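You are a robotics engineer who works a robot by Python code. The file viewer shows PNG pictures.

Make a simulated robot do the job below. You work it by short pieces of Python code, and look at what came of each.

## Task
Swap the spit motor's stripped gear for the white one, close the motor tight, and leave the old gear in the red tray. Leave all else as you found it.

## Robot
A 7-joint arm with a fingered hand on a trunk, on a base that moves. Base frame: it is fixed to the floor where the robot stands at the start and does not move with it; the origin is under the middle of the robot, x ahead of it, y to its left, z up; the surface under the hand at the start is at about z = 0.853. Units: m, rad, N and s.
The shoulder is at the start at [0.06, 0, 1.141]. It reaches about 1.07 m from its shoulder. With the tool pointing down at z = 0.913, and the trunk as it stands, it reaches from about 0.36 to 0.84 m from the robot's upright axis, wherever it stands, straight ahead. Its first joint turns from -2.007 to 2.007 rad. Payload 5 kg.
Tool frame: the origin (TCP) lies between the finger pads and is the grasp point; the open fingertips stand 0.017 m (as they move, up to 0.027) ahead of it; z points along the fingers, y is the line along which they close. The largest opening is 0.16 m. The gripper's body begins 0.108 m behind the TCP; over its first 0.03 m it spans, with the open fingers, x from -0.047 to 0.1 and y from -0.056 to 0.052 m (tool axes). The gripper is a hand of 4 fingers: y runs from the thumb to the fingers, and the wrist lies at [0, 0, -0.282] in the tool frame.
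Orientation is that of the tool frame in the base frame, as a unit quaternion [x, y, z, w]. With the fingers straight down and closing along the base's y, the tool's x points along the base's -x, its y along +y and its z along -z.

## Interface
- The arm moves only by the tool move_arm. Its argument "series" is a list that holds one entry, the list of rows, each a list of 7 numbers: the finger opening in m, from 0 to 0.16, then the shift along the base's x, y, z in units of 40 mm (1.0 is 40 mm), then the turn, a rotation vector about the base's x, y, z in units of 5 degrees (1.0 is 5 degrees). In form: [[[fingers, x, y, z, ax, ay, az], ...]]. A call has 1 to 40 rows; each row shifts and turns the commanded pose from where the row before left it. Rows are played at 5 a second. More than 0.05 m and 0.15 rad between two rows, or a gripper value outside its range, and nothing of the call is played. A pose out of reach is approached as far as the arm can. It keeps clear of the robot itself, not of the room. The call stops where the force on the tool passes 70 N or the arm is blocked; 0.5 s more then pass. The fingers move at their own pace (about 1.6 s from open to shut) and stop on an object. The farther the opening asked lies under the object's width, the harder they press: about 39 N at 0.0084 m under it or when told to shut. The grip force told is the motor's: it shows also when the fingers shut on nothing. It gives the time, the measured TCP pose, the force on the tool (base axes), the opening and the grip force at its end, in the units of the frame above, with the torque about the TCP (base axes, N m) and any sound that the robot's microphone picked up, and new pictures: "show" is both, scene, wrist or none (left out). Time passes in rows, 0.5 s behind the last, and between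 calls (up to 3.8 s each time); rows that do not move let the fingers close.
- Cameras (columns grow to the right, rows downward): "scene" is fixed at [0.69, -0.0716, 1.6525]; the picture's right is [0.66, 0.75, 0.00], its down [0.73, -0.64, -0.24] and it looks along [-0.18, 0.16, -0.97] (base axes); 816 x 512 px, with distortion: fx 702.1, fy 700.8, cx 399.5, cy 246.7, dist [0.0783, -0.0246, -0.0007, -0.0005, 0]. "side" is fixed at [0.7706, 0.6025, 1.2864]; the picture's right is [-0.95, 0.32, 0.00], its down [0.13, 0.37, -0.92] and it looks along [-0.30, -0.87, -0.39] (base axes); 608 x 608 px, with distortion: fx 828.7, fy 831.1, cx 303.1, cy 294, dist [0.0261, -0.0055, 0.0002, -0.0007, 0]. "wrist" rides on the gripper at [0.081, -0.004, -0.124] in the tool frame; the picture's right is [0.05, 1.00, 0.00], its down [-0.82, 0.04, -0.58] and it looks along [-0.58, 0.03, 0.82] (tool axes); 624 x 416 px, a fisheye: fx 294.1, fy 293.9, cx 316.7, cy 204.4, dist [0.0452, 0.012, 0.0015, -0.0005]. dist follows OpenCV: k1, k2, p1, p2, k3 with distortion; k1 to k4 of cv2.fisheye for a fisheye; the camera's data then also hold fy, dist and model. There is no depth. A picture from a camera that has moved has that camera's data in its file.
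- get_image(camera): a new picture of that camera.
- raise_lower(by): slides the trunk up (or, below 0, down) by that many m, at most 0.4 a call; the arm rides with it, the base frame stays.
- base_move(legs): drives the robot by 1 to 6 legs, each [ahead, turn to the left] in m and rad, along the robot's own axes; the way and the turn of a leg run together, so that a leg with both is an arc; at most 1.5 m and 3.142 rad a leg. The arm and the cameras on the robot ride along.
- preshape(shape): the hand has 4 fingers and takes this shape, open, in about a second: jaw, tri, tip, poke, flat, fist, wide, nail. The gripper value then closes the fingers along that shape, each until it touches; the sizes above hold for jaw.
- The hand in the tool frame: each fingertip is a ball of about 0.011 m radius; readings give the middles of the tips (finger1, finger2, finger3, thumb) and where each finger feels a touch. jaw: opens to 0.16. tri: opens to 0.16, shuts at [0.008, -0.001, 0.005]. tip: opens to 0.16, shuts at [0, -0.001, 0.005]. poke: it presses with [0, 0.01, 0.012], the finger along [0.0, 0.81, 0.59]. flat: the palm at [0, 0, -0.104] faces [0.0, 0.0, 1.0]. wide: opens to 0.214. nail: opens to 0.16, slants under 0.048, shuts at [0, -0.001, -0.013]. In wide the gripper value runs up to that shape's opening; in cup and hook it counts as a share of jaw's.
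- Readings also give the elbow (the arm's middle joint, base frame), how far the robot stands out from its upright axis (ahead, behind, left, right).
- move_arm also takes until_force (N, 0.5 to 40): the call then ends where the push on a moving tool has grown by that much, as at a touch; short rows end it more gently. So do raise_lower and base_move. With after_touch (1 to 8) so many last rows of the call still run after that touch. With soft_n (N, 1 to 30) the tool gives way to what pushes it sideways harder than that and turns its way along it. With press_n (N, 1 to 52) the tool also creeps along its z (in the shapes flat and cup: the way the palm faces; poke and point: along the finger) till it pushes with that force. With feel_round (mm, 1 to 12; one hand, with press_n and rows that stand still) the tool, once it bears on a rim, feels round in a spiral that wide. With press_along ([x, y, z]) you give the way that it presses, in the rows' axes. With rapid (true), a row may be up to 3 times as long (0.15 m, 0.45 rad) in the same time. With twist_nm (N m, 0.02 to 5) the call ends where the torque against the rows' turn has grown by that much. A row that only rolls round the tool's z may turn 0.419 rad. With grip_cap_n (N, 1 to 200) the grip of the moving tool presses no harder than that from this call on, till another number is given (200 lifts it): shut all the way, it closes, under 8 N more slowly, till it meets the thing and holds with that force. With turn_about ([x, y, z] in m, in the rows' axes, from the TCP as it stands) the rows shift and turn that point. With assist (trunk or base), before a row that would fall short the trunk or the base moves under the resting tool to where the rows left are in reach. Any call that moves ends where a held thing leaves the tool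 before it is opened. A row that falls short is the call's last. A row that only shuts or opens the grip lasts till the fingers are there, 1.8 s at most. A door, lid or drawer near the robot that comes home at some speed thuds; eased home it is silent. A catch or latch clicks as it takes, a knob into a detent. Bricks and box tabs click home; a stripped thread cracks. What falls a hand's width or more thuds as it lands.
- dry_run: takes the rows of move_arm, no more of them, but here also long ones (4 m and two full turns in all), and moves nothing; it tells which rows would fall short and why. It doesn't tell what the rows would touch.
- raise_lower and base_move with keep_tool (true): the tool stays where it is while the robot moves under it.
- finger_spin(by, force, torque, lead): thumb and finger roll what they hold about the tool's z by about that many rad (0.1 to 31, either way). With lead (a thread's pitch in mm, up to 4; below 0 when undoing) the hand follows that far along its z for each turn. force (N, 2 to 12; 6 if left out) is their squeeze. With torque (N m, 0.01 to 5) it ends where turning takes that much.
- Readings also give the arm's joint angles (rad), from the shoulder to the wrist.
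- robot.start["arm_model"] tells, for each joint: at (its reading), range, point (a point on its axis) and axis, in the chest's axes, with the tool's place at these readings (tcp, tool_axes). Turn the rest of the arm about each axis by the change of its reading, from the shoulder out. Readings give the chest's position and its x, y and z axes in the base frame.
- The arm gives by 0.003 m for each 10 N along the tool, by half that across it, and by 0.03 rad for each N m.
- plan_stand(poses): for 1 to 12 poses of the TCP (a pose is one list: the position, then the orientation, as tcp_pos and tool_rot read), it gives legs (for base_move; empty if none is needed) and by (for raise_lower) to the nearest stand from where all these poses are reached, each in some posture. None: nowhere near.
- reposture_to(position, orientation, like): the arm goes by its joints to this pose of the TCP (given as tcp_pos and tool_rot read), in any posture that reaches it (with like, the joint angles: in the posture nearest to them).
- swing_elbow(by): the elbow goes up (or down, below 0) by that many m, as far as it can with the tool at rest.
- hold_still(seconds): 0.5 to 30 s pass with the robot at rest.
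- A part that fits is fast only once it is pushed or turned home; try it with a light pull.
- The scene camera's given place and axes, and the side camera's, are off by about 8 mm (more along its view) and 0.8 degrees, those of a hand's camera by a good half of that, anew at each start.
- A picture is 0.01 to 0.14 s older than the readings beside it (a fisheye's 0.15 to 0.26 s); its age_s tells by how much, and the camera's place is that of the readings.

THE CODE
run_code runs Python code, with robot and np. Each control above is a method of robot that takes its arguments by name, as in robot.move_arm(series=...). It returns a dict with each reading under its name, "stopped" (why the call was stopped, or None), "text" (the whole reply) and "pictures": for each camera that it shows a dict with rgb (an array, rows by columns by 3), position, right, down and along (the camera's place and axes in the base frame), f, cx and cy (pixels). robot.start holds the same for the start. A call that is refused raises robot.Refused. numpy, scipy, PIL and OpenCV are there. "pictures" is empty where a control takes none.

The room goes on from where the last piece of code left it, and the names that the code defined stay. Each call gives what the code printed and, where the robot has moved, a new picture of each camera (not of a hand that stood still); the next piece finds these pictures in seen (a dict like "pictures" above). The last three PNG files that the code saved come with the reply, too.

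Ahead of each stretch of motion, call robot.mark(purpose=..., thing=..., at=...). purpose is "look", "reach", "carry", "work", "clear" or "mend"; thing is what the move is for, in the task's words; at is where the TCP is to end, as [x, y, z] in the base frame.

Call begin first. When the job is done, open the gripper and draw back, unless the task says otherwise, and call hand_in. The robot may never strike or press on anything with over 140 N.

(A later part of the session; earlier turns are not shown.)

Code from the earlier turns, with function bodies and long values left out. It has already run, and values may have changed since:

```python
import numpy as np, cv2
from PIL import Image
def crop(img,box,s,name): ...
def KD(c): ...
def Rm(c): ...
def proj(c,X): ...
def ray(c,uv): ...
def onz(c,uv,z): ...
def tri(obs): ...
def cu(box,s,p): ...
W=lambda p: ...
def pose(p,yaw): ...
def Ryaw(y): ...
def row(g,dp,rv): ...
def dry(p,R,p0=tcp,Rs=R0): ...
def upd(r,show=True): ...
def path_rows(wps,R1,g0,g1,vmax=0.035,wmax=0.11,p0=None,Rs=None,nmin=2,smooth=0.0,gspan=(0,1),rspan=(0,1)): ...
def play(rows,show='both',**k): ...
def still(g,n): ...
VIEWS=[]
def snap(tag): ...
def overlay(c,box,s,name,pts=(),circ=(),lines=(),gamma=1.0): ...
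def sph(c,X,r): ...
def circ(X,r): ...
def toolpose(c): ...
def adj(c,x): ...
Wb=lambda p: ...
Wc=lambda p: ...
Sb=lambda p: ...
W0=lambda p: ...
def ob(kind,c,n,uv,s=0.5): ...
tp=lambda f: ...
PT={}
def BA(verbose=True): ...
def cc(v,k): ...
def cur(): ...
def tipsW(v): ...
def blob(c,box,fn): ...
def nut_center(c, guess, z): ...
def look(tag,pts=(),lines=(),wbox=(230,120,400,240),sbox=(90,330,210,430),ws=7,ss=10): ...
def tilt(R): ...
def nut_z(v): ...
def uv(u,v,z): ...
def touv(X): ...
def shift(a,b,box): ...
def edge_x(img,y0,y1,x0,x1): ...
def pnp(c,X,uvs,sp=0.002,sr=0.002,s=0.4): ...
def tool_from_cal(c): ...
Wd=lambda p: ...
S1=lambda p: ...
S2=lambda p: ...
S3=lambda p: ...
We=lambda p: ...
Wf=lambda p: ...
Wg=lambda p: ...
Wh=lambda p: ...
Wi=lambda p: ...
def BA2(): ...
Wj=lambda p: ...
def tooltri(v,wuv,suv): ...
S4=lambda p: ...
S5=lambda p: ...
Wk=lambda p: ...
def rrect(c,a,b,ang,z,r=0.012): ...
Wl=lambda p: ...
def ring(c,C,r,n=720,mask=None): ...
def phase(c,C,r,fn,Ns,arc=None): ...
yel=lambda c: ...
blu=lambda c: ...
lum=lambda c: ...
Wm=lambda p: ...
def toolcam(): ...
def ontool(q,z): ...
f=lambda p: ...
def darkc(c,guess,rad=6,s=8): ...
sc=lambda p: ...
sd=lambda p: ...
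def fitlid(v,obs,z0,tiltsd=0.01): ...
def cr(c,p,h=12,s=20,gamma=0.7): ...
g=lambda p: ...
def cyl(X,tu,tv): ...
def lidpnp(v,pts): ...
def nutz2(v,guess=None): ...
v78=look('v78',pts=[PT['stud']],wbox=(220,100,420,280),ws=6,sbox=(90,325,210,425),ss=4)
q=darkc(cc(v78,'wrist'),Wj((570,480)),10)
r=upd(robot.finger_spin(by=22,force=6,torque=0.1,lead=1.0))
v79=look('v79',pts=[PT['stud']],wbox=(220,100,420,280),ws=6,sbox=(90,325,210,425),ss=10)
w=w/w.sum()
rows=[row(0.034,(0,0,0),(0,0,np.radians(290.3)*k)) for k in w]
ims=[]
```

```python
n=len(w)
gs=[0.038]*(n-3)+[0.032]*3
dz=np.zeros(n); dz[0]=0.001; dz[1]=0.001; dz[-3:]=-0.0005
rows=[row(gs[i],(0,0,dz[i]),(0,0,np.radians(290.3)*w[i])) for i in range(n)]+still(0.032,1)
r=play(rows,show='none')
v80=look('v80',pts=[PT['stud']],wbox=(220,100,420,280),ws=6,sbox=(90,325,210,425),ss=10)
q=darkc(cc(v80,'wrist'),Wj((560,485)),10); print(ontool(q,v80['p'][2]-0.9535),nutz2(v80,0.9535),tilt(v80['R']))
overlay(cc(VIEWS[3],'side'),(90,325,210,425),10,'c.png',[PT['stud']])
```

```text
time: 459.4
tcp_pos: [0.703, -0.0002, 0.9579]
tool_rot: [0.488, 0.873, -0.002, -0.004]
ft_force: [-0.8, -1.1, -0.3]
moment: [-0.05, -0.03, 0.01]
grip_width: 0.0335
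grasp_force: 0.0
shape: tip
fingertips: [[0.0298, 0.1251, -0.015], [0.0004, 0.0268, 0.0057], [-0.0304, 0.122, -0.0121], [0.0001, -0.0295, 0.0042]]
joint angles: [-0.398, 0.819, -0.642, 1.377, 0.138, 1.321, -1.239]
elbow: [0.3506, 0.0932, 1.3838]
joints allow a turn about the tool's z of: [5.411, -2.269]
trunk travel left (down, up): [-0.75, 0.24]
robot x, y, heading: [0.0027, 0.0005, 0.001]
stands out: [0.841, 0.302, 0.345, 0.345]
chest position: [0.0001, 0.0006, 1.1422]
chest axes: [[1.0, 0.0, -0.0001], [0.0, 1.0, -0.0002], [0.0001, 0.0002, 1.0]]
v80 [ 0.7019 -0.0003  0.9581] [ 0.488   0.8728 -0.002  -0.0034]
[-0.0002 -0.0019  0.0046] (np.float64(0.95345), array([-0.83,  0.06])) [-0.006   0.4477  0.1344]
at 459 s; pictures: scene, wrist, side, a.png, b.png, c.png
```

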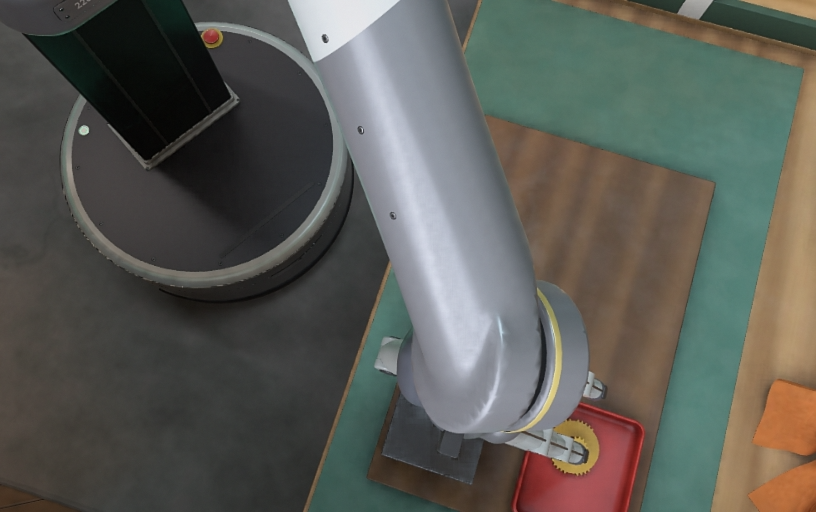

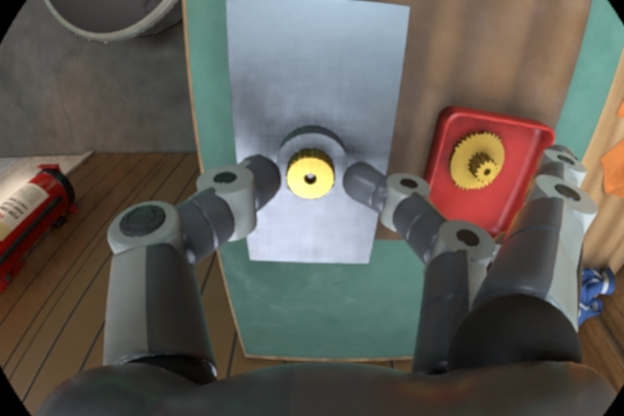

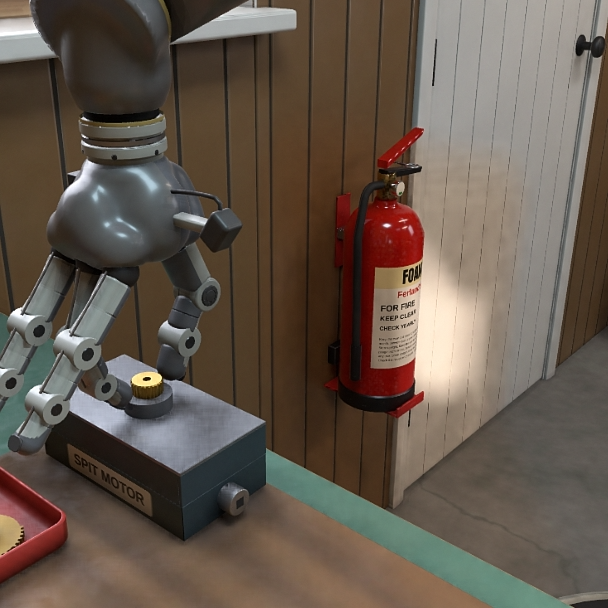

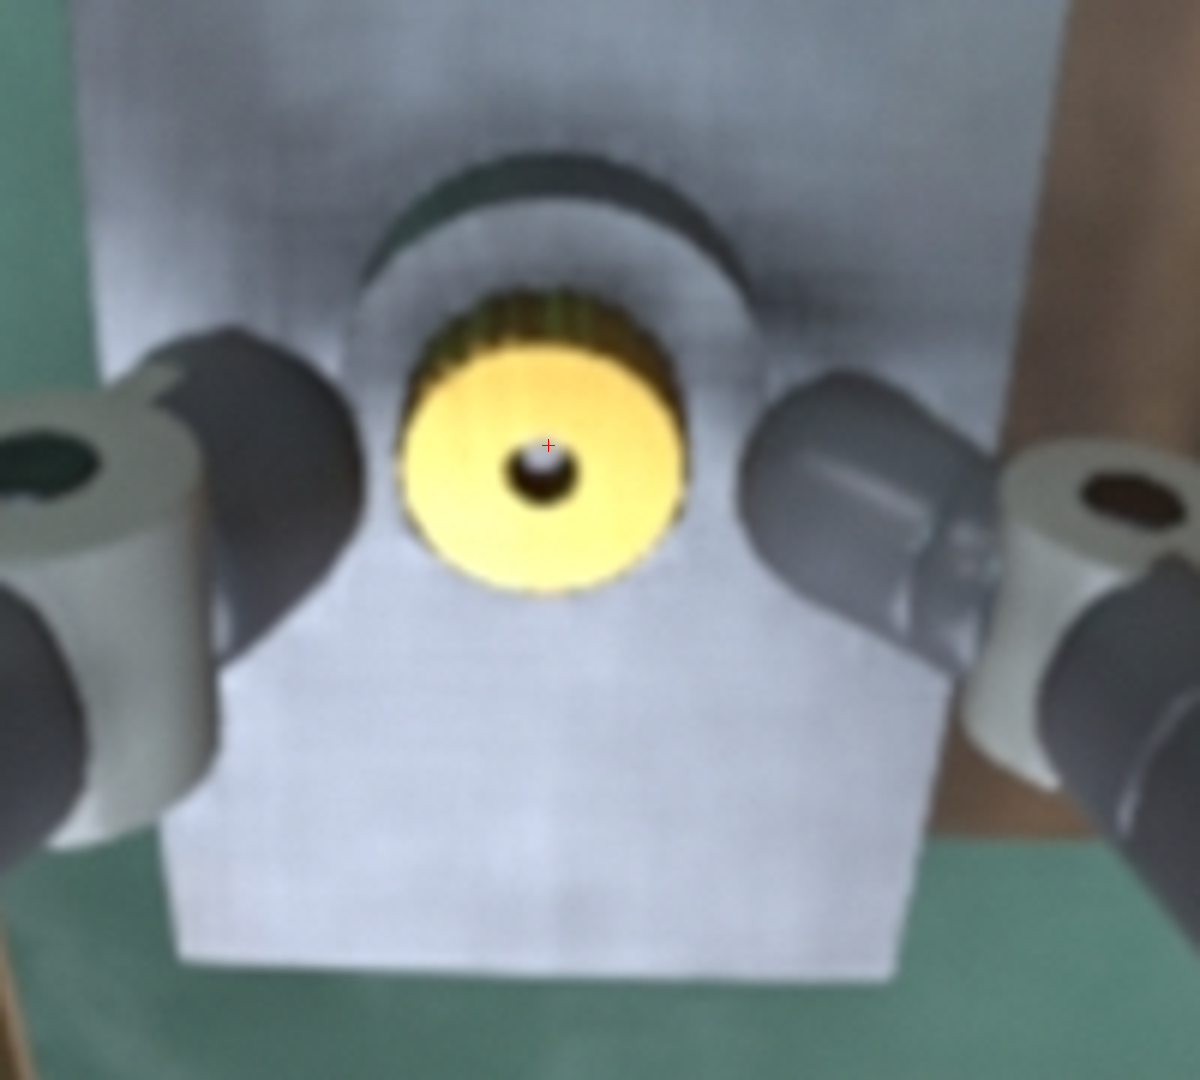

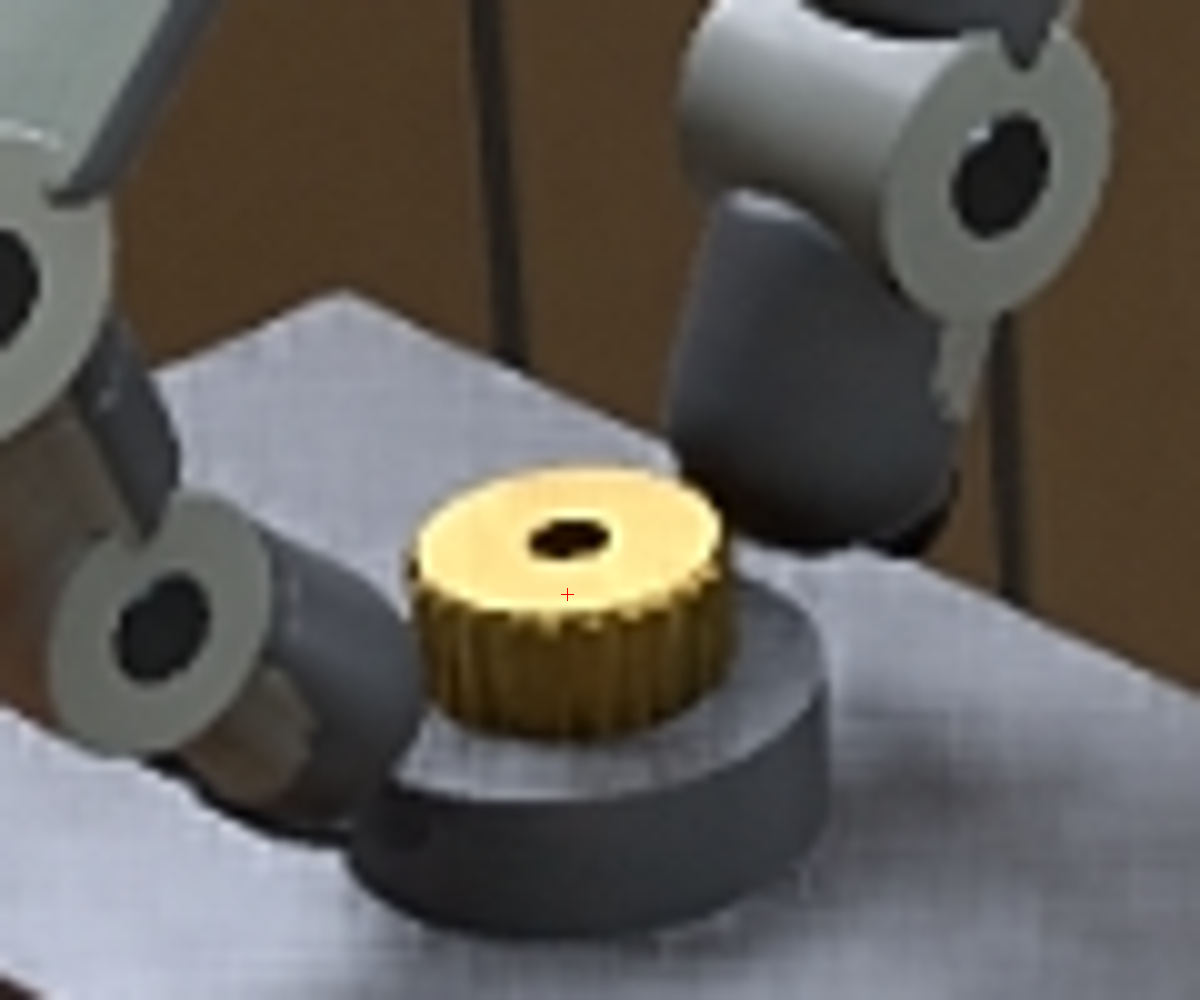

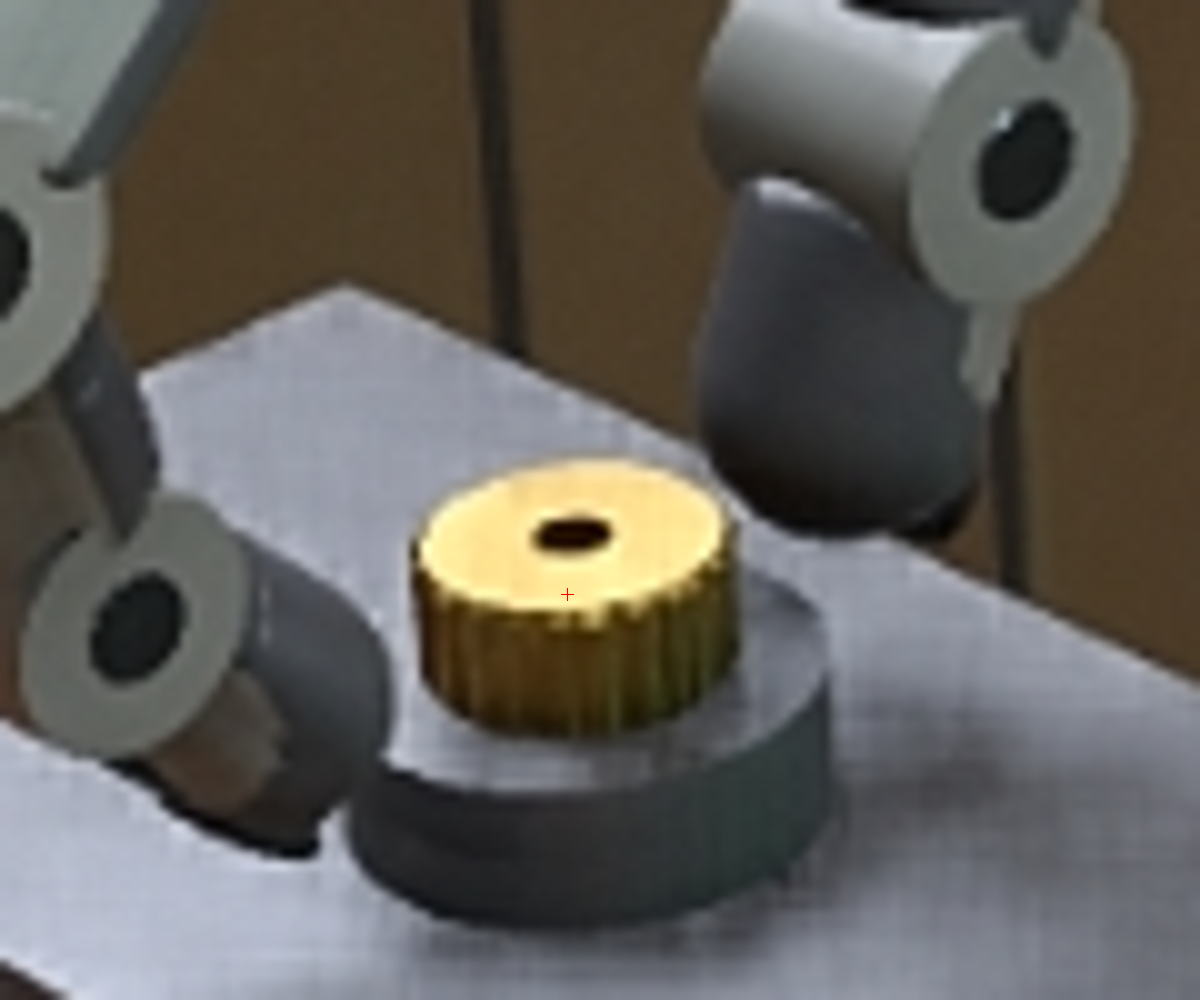

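```python
r=play([row(0.032,(-0.0016,-0.0002,0),(0,0,0))]+still(0.0,3),show='none',grip_cap_n=12)
v81=snap('v81')
r=play([row(0.0,(0,0,0),(0,0,np.radians(-5)))]*24,show='none',twist_nm=0.2)
v82=look('v82',pts=[PT['stud']],wbox=(220,100,420,280),ws=6,sbox=(90,325,210,425),ss=10)
print(tilt(v81['R']),tilt(v82['R']))
overlay(cc(v81,'wrist'),(220,100,420,280),6,'c.png')
```

```text
time: 461.3
tcp_pos: [0.7012, -0.0005, 0.9576]
tool_rot: [0.49, 0.872, 0.001, -0.003]
ft_force: [1.9, 1.5, 0.0]
mean force: [1.93, 1.57, 0.05]
moment: [0.11, -0.14, 0.0]
grip_width: 0.0242
grasp_force: 12.0
shape: tip
fingertips: [[0.0298, 0.1037, 0.0002], [0.0003, 0.022, 0.006], [-0.03, 0.1074, -0.0023], [-0.0004, -0.0235, 0.0029]]
touch: [-, [-0.0001, 0.0198, 0.0165], -, [0.0001, -0.0124, 0.0042]]
joint angles: [-0.41, 0.819, -0.663, 1.389, 0.159, 1.318, -1.248]
elbow: [0.3477, 0.0983, 1.3835]
joints allow a turn about the tool's z of: [5.411, -2.269]
trunk travel left (down, up): [-0.75, 0.24]
robot x, y, heading: [0.0027, 0.0005, 0.001]
stands out: [0.828, 0.302, 0.345, 0.345]
chest position: [0.0003, 0.0007, 1.142]
chest axes: [[1.0, 0.0001, -0.0002], [-0.0001, 1.0, -0.0002], [0.0002, 0.0002, 1.0]]
time: 469.2
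tcp_pos: [0.7021, 0.0005, 0.9584]
tool_rot: [1.0, 0.012, 0.002, 0.0]
ft_force: [-1.9, -2.1, 2.9]
moment: [-0.02, 0.0, 0.09]
grip_width: 0.0253
grasp_force: 12.2
shape: tip
fingertips: [[0.0299, 0.0949, 0.004], [0.0004, 0.021, 0.0054], [-0.0306, 0.098, 0.0042], [0.0004, -0.0213, 0.0031]]
touch: [-, [-0.0006, 0.0138, 0.0069], -, [0.0014, -0.0124, 0.0061]]
joint angles: [-0.651, 1.063, -1.182, 1.396, 0.52, 1.581, 0.51]
elbow: [0.3559, 0.1807, 1.3149]
joints allow a turn about the tool's z of: [3.316, -4.363]
trunk travel left (down, up): [-0.75, 0.24]
robot x, y, heading: [0.0027, 0.0005, 0.001]
stands out: [0.807, 0.302, 0.345, 0.345]
chest position: [-0.0001, -0.0001, 1.1394]
chest axes: [[1.0, 0.0, 0.0002], [0.0, 1.0, 0.0001], [-0.0002, -0.0001, 1.0]]
v82 [ 0.7012 -0.0013  0.9582] [ 0.9999  0.0115  0.0004 -0.0017]
[ 0.1062  0.1664 -0.0963] [   0.167     0.1764 -120.132 ]
at 469 s; pictures: scene, wrist, side, a.png, b.png, c.png
```

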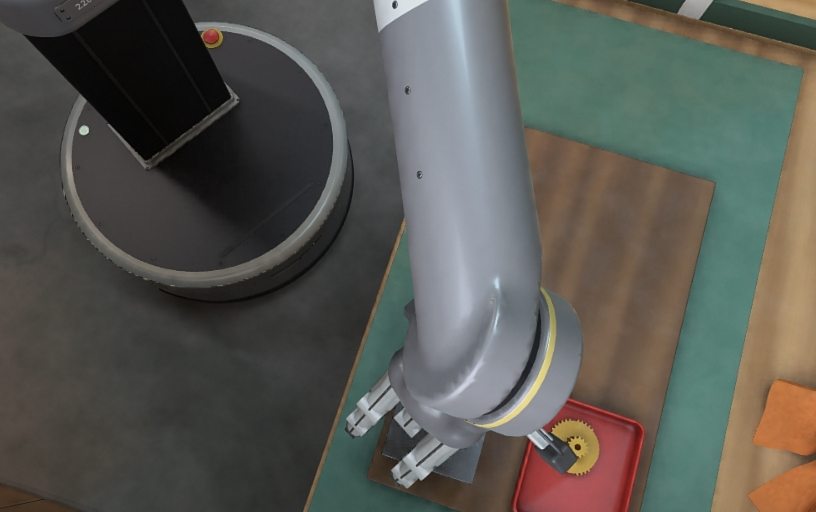

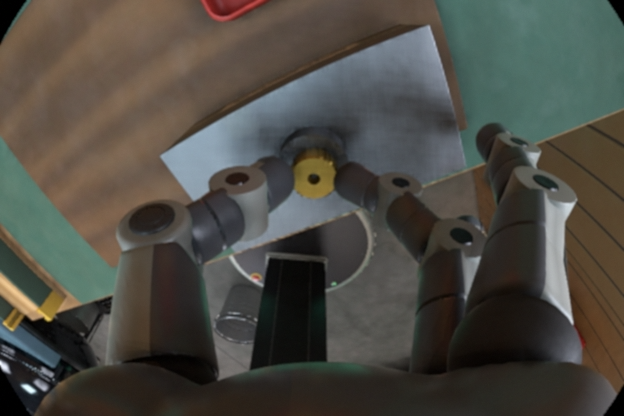

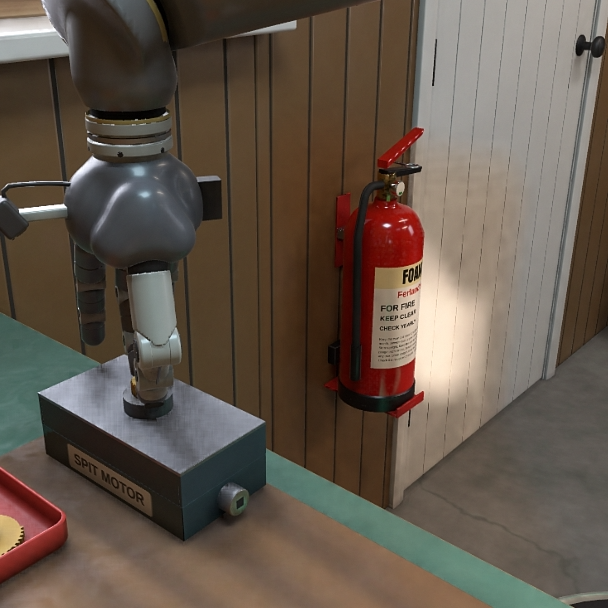

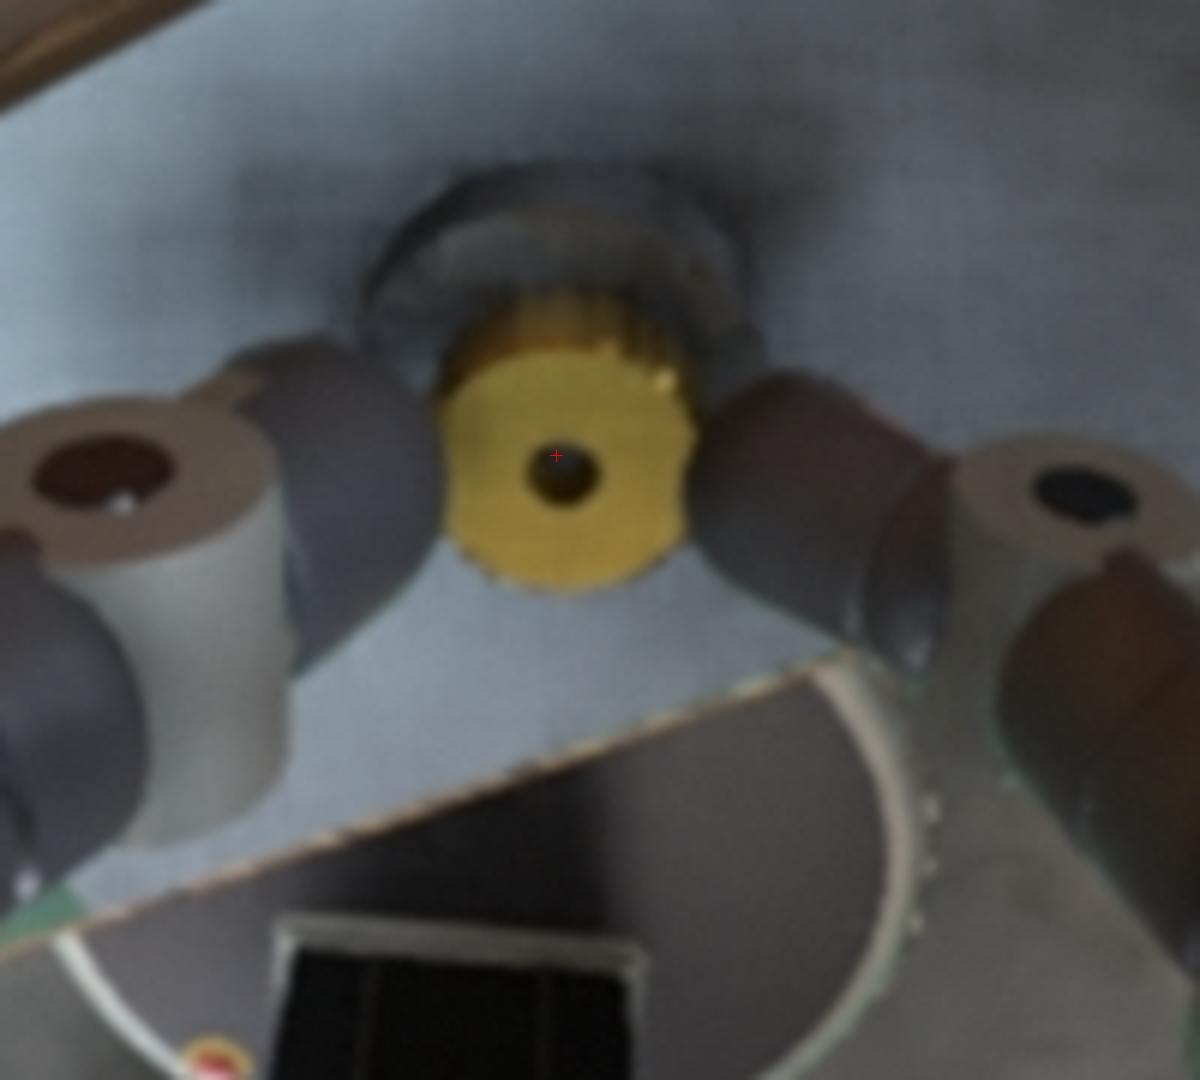

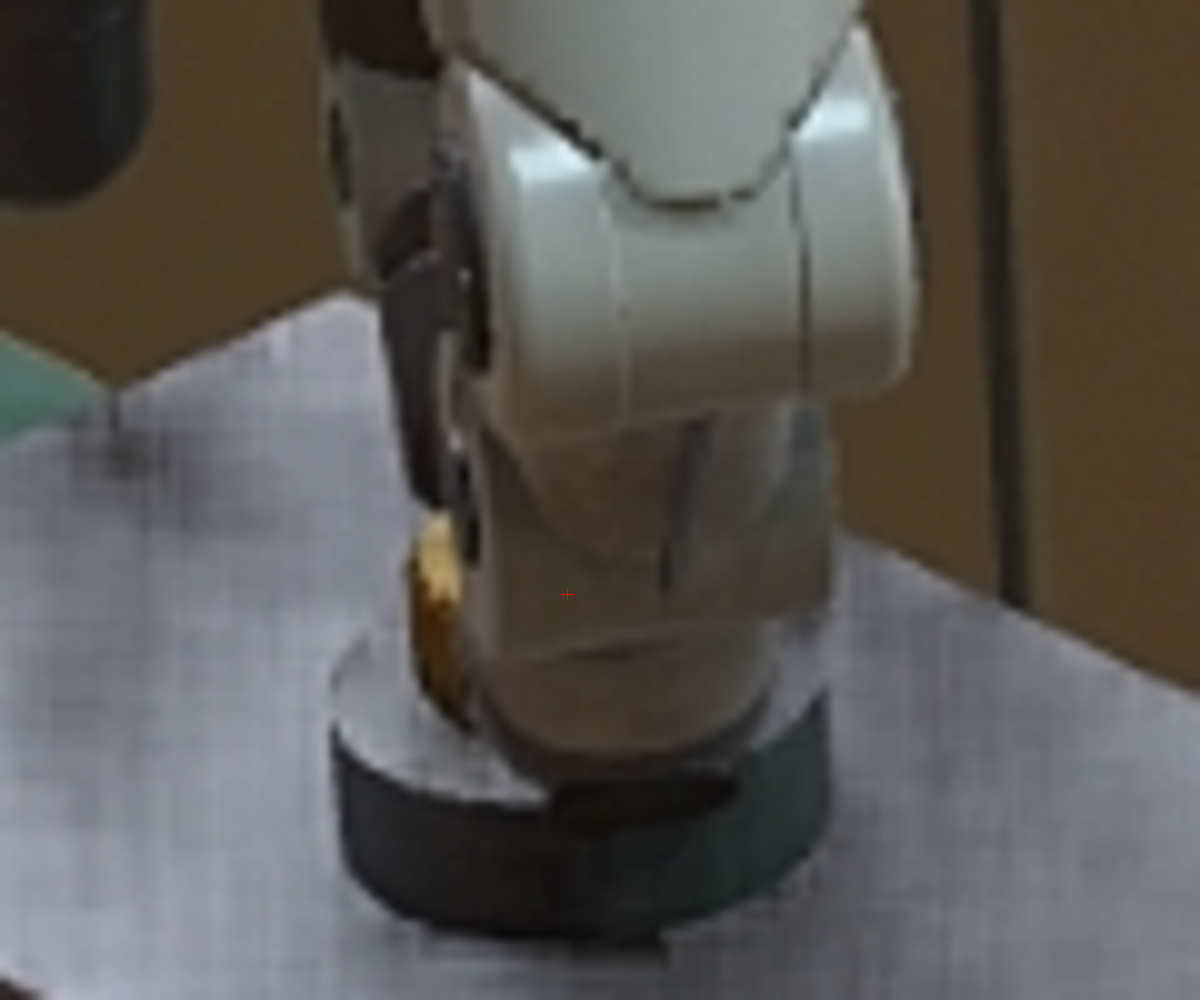

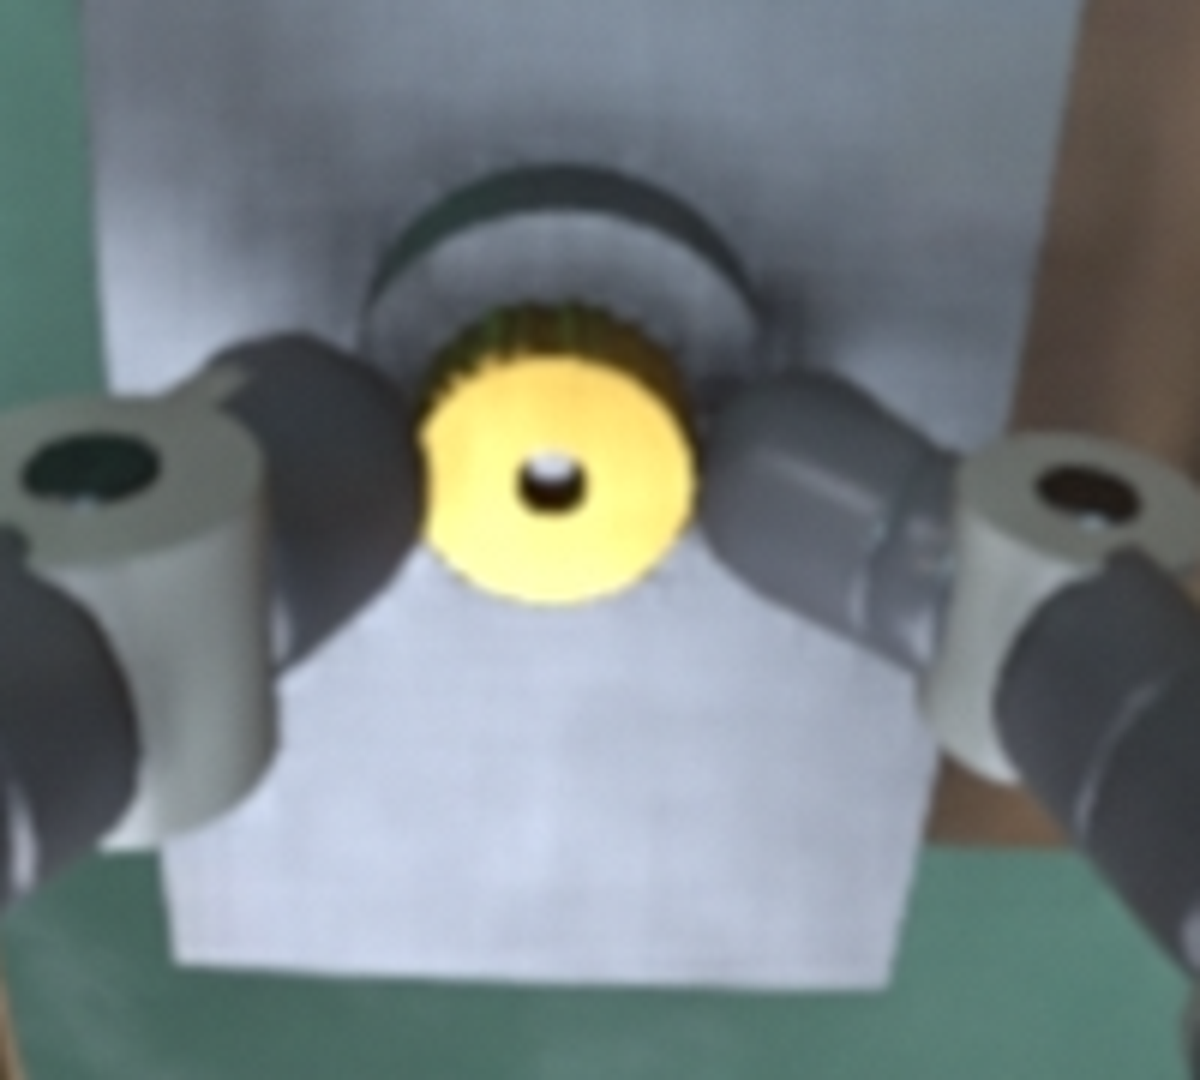

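```python
va=snap('v82b')
r=play([row(0.0,(0,0,0),(0,0,np.radians(-3.5)))]*2+still(0.0,1),show='none',twist_nm=0.2)
v83=snap('v83')
def big(vs_,box=(282,140,346,204),s=12,gam=0.6):
    ims=[]
    for vv in vs_:
        a=vv['wrist']['rgb'][box[1]:box[3],box[0]:box[2]]; a=(255*(a/255.)**gam).astype(np.uint8); ims.append(np.array(Image.fromarray(a).resize((a.shape[1]*s,a.shape[0]*s),Image.BICUBIC)))
    return Image.fromarray(np.hstack(ims))
big([va,v83]).save('a.png'); print(tilt(va['R']),tilt(v83['R']))
```

```text
time: 469.9
tcp_pos: [0.7022, 0.0005, 0.9585]
tool_rot: [0.999, -0.049, 0.001, -0.001]
ft_force: [-1.5, -1.7, 1.0]
moment: [0.04, 0.02, 0.06]
grip_width: 0.0253
grasp_force: 12.2
shape: tip
fingertips: [[0.0299, 0.0949, 0.004], [0.0004, 0.021, 0.0054], [-0.0306, 0.098, 0.0042], [0.0004, -0.0213, 0.0031]]
touch: [-, [-0.0005, 0.0125, 0.0058], -, [0.0009, -0.0116, 0.0058]]
joint angles: [-0.656, 1.079, -1.206, 1.395, 0.536, 1.6, 0.613]
elbow: [0.3541, 0.1829, 1.3084]
joints allow a turn about the tool's z of: [3.142, -4.538]
trunk travel left (down, up): [-0.75, 0.24]
robot x, y, heading: [0.0027, 0.0005, 0.001]
stands out: [0.808, 0.302, 0.345, 0.345]
chest position: [-0.0001, 0.0, 1.1394]
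chest axes: [[1.0, 0.0, 0.0002], [0.0, 1.0, 0.0], [-0.0002, 0.0, 1.0]]
[   0.167     0.1764 -120.132 ] [   0.2372    0.2665 -127.2167]
at 470 s; pictures: scene, wrist, side, a.png
```

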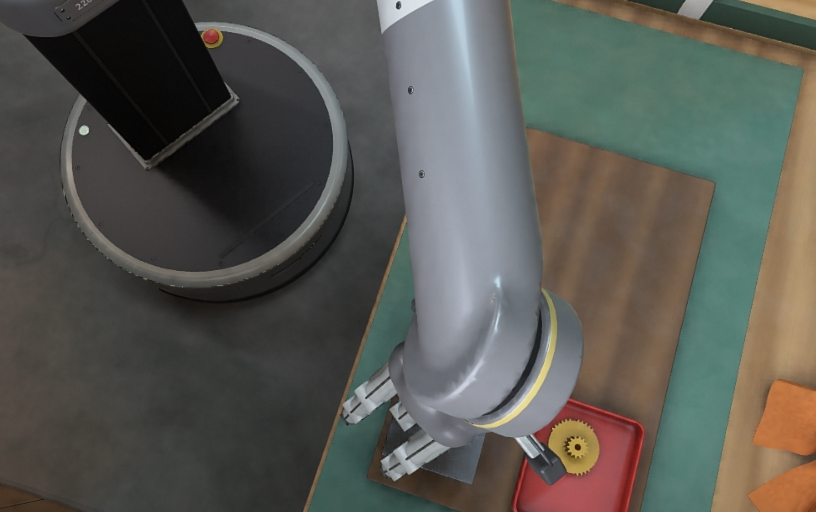

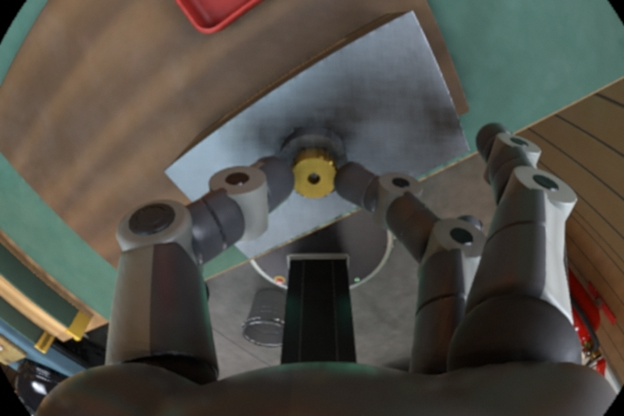

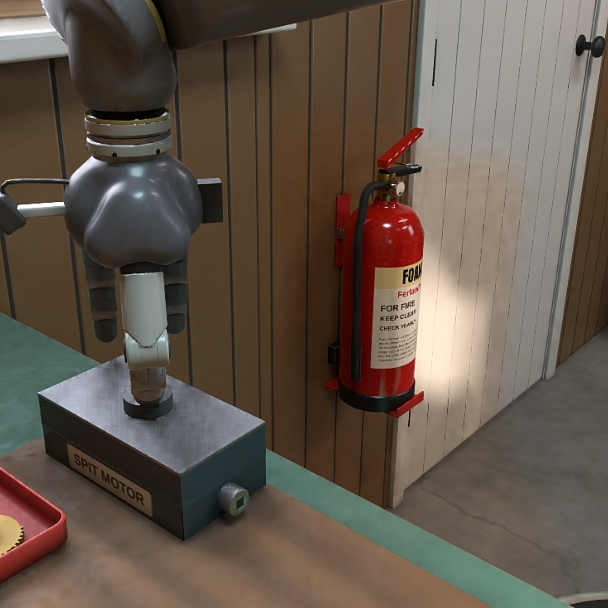

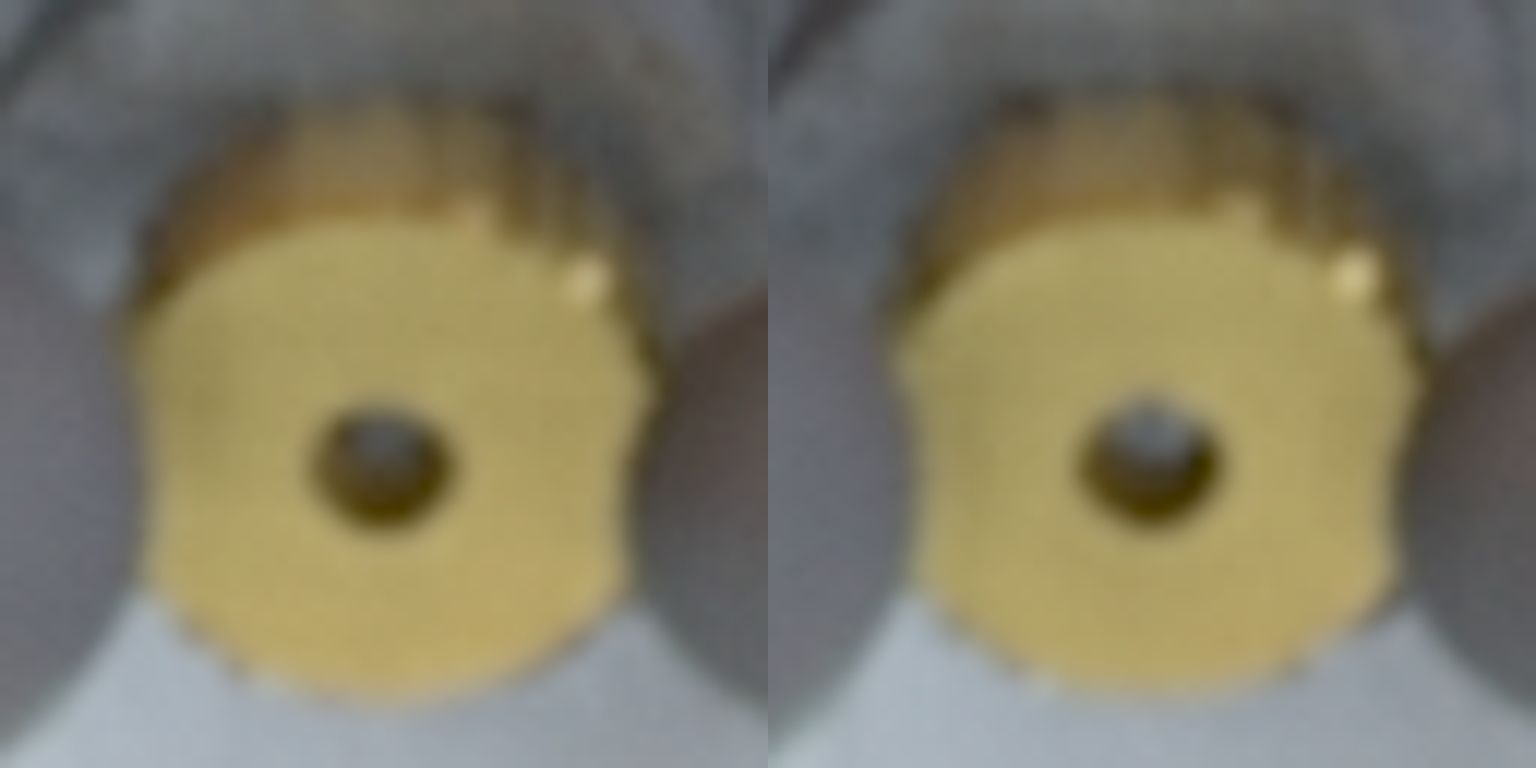

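```python
r=play([row(0.0,(0,0,0),(0,0,np.radians(-5)))]*18+still(0.0,1),show='none',twist_nm=0.15)
v84=snap('v84'); print(tilt(v84['R']))
big([v83,v84]).save('a.png')
overlay(cc(v84,'side'),(90,325,210,425),10,'b.png',[PT['stud']])
```

```text
time: 474.1
tcp_pos: [0.7006, -0.0008, 0.9622]
tool_rot: [-0.671, 0.742, -0.003, 0.002]
ft_force: [0.5, -0.5, 6.9]
moment: [-0.04, -0.06, 0.16]
grip_width: 0.0231
grasp_force: 5.0
shape: tip
fingertips: [[0.0299, 0.0949, 0.004], [-0.0001, 0.02, 0.0051], [-0.0298, 0.0966, 0.0041], [0.0006, -0.0206, 0.0024]]
touch: [-, [-0.0019, 0.013, 0.0083], -, [0.0002, -0.0133, 0.0081]]
joint angles: [-0.716, 1.34, -1.546, 1.398, 0.719, 1.925, 1.936]
elbow: [0.3725, 0.215, 1.229]
joints allow a turn about the tool's z of: [1.571, -6.109]
trunk travel left (down, up): [-0.75, 0.24]
robot x, y, heading: [0.0027, 0.0005, 0.001]
stands out: [0.781, 0.302, 0.345, 0.345]
chest position: [-0.0009, 0.001, 1.1404]
chest axes: [[1.0, -0.0002, 0.0004], [0.0002, 1.0, -0.0001], [-0.0004, 0.0001, 1.0]]
[ -0.6178   0.0362 142.8974]
at 474 s; pictures: scene, wrist, side, a.png, b.png
```

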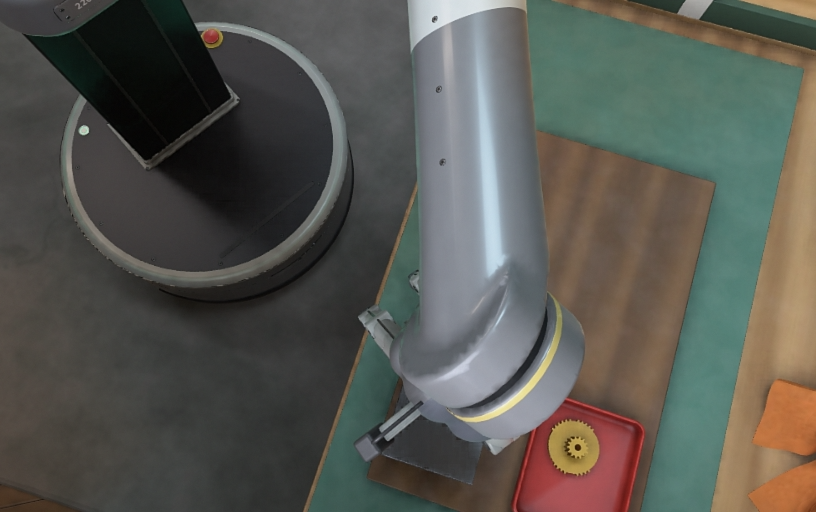

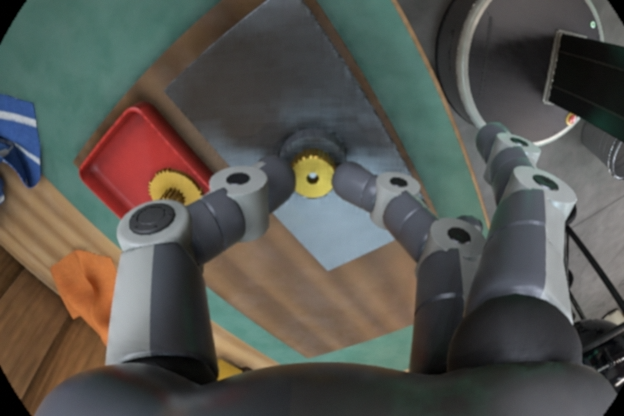

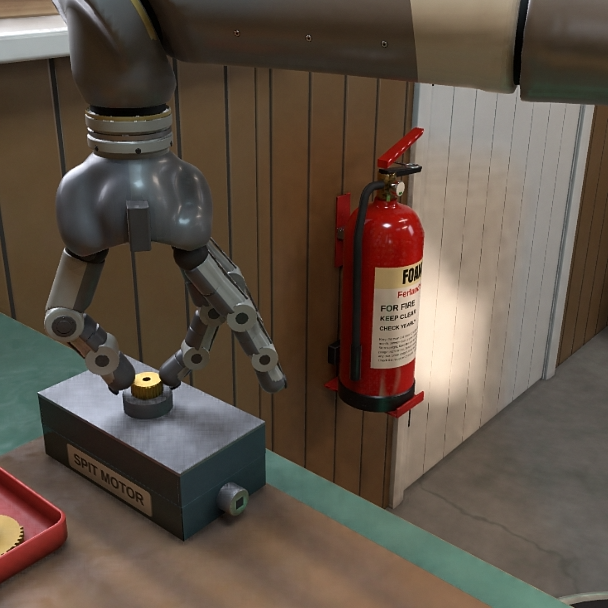

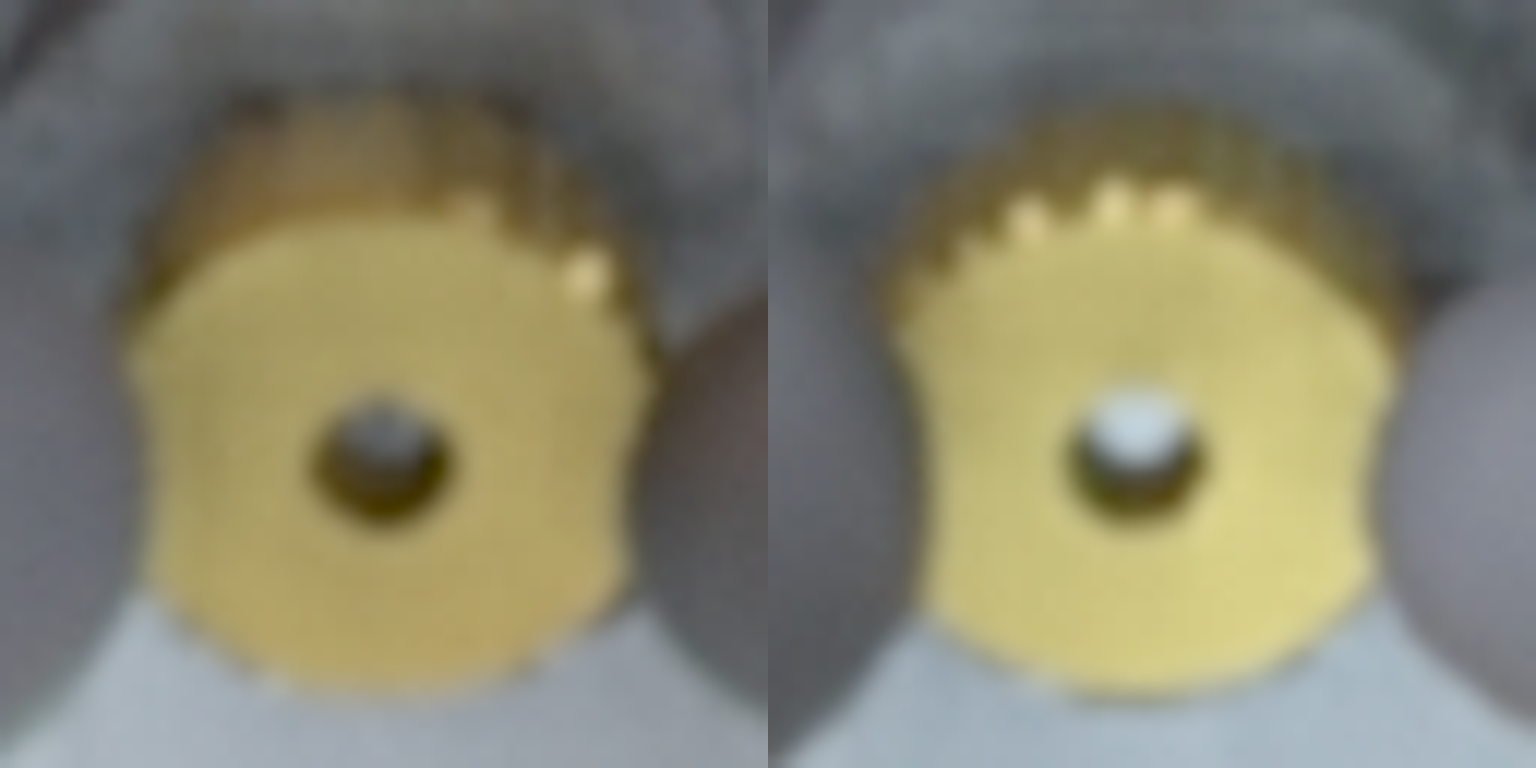

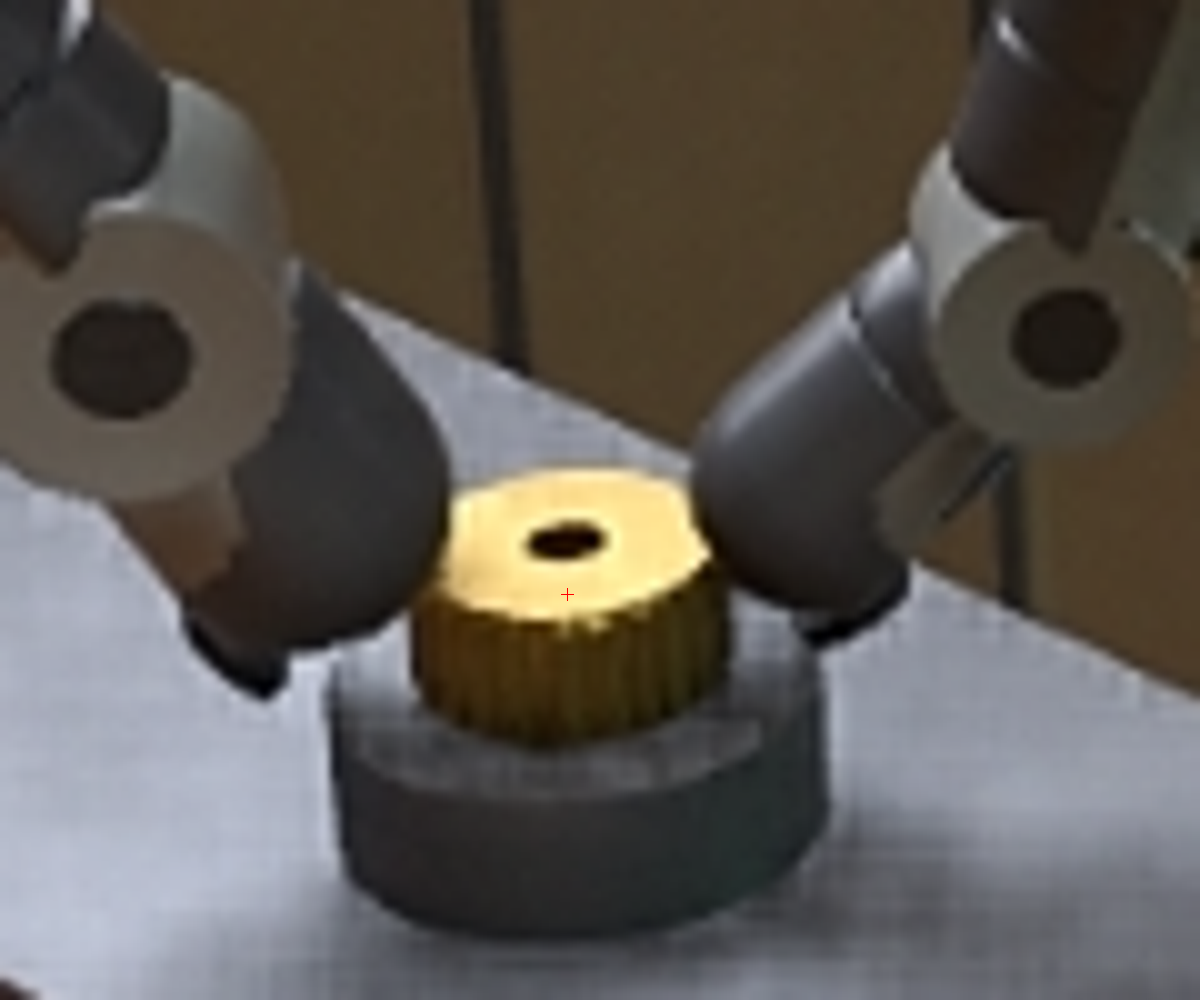

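```python
def ecc(A,B,box,ch=None,s=4):
    x0,y0,x1,y1=box; m=4
    def prep(I):
        a=I[y0-m:y1+m,x0-m:x1+m].astype(np.float32); a=np.log(a+8)
        a=a.mean(2) if ch is None else ch(a)
        return cv2.resize(a,None,fx=s,fy=s,interpolation=cv2.INTER_CUBIC)
    a,b=prep(A),prep(B)
    hp=lambda z:cv2.GaussianBlur(z,(0,0),0.7*s)-cv2.GaussianBlur(z,(0,0),3*s)
    a,b=hp(a),hp(b); mask=np.zeros(a.shape,np.uint8); mask[m*s:-m*s,m*s:-m*s]=1
    W=np.eye(2,3,dtype=np.float32)
    rho,W=cv2.findTransformECC(a,b,W,cv2.MOTION_TRANSLATION,(3,200,1e-6),mask,1)
    return np.round(W[:,2]/s,3),round(rho,3)
patches={'labelL':((68,447,100,478),uv(0.0475,-0.04,0.885)),'labelR':((118,480,153,518),uv(0.0475,0.045,0.885)),'socket':((215,482,252,518),uv(0.0015,0.097,0.882)),'botR':((176,528,194,544),uv(0.0475,0.088,0.8662)),'botL':((40,446,56,462),uv(0.0475,-0.088,0.8662)),'botUL':((258,476,272,492),uv(-0.0445,0.088,0.8662)),'static1':((340,385,425,420),None),'static2':((30,490,70,560),None)}
A0=VIEWS[0]['side']['rgb']
def holec(v):
    c=v['side']; a=c['rgb'][372:387,139:156].astype(np.float32)[...,0]; s=10
    a=cv2.resize(a,None,fx=s,fy=s,interpolation=cv2.INTER_CUBIC); m=(a<150).astype(np.uint8)
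    n,lab,st,cen=cv2.connectedComponentsWithStats(m); k=1+np.argmin(np.linalg.norm(cen[1:]-[80,70],axis=1))
    return np.array([139+(cen[k][0]+.5)/s-.5,372+(cen[k][1]+.5)/s-.5]),st[k][4]
for name,vv in (('v1',VIEWS[1]),('v3',VIEWS[3]),('v80',v80),('v84',v84)):
    print(name,holec(vv),holec(VIEWS[0]))
    for k,(b,X) in patches.items():
        try: print('  ',k,ecc(A0,vv['side']['rgb'],b))
        except Exception as e: print('  ',k,'fail')
Image.fromarray(np.hstack([A0[340:560,20:290],v84['side']['rgb'][340:560,20:290]])).resize((1620,660),Image.BICUBIC).save('a.png')
```

```text
v1 (array([146.7795, 378.0663]), np.int32(2273)) (array([146.7768, 378.0651]), np.int32(2253))
   labelL (array([-0.009,  0.004], dtype=float32), 0.997)
   labelR (array([-0.001,  0.006], dtype=float32), 0.999)
   socket (array([-0.012,  0.005], dtype=float32), 0.993)
   botR (array([-0.028, -0.012], dtype=float32), 0.996)
   botL (array([ 0.011, -0.036], dtype=float32), 0.992)
   botUL (array([-0.003, -0.05 ], dtype=float32), 0.997)
   static1 (array([ 0.004, -0.012], dtype=float32), 0.993)
   static2 (array([-0.015, -0.006], dtype=float32), 0.996)
v3 (array([146.773 , 378.0652]), np.int32(2282)) (array([146.7768, 378.0651]), np.int32(2253))
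   labelL (array([-0.02 , -0.011], dtype=float32), 0.994)
   labelR (array([0.002, 0.002], dtype=float32), 0.999)
   socket (array([-0.019,  0.017], dtype=float32), 0.989)
   botR (array([-0.059, -0.046], dtype=float32), 0.996)
   botL (array([0.053, 0.015], dtype=float32), 0.98)
   botUL (array([-0.03 , -0.059], dtype=float32), 0.996)
   static1 (array([ 0.005, -0.01 ], dtype=float32), 0.994)
   static2 (array([0.002, 0.002], dtype=float32), 0.993)
v80 (array([146.3924, 378.4655]), np.int32(2512)) (array([146.7768, 378.0651]), np.int32(2253))
   labelL (array([-0.503,  0.466], dtype=float32), 0.993)
   labelR (array([-0.496,  0.572], dtype=float32), 0.996)
   socket (array([-0.297,  0.619], dtype=float32), 0.952)
   botR (array([-0.598,  0.551], dtype=float32), 0.945)
   botL (array([-0.337,  0.535], dtype=float32), 0.972)
   botUL (array([-0.149,  0.356], dtype=float32), 0.992)
   static1 (array([0.01 , 0.023], dtype=float32), 0.936)
   static2 (array([ 0.873, -0.382], dtype=float32), 0.987)
v84 (array([146.1083, 378.7159]), np.int32(2299)) (array([146.7768, 378.0651]), np.int32(2253))
   labelL (array([-0.796,  0.514], dtype=float32), 0.993)
   labelR (array([-0.848,  0.629], dtype=float32), 0.993)
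   socket (array([-0.759,  0.641], dtype=float32), 0.961)
   botR (array([-0.979,  0.712], dtype=float32), 0.976)
   botL (array([-0.616,  0.505], dtype=float32), 0.993)
   botUL (array([-0.568,  0.469], dtype=float32), 0.985)
   static1 (array([-0.015, -0.007], dtype=float32), 0.994)
   static2 (array([ 0.549, -0.33 ], dtype=float32), 0.99)
at 474 s; pictures: a.png
```

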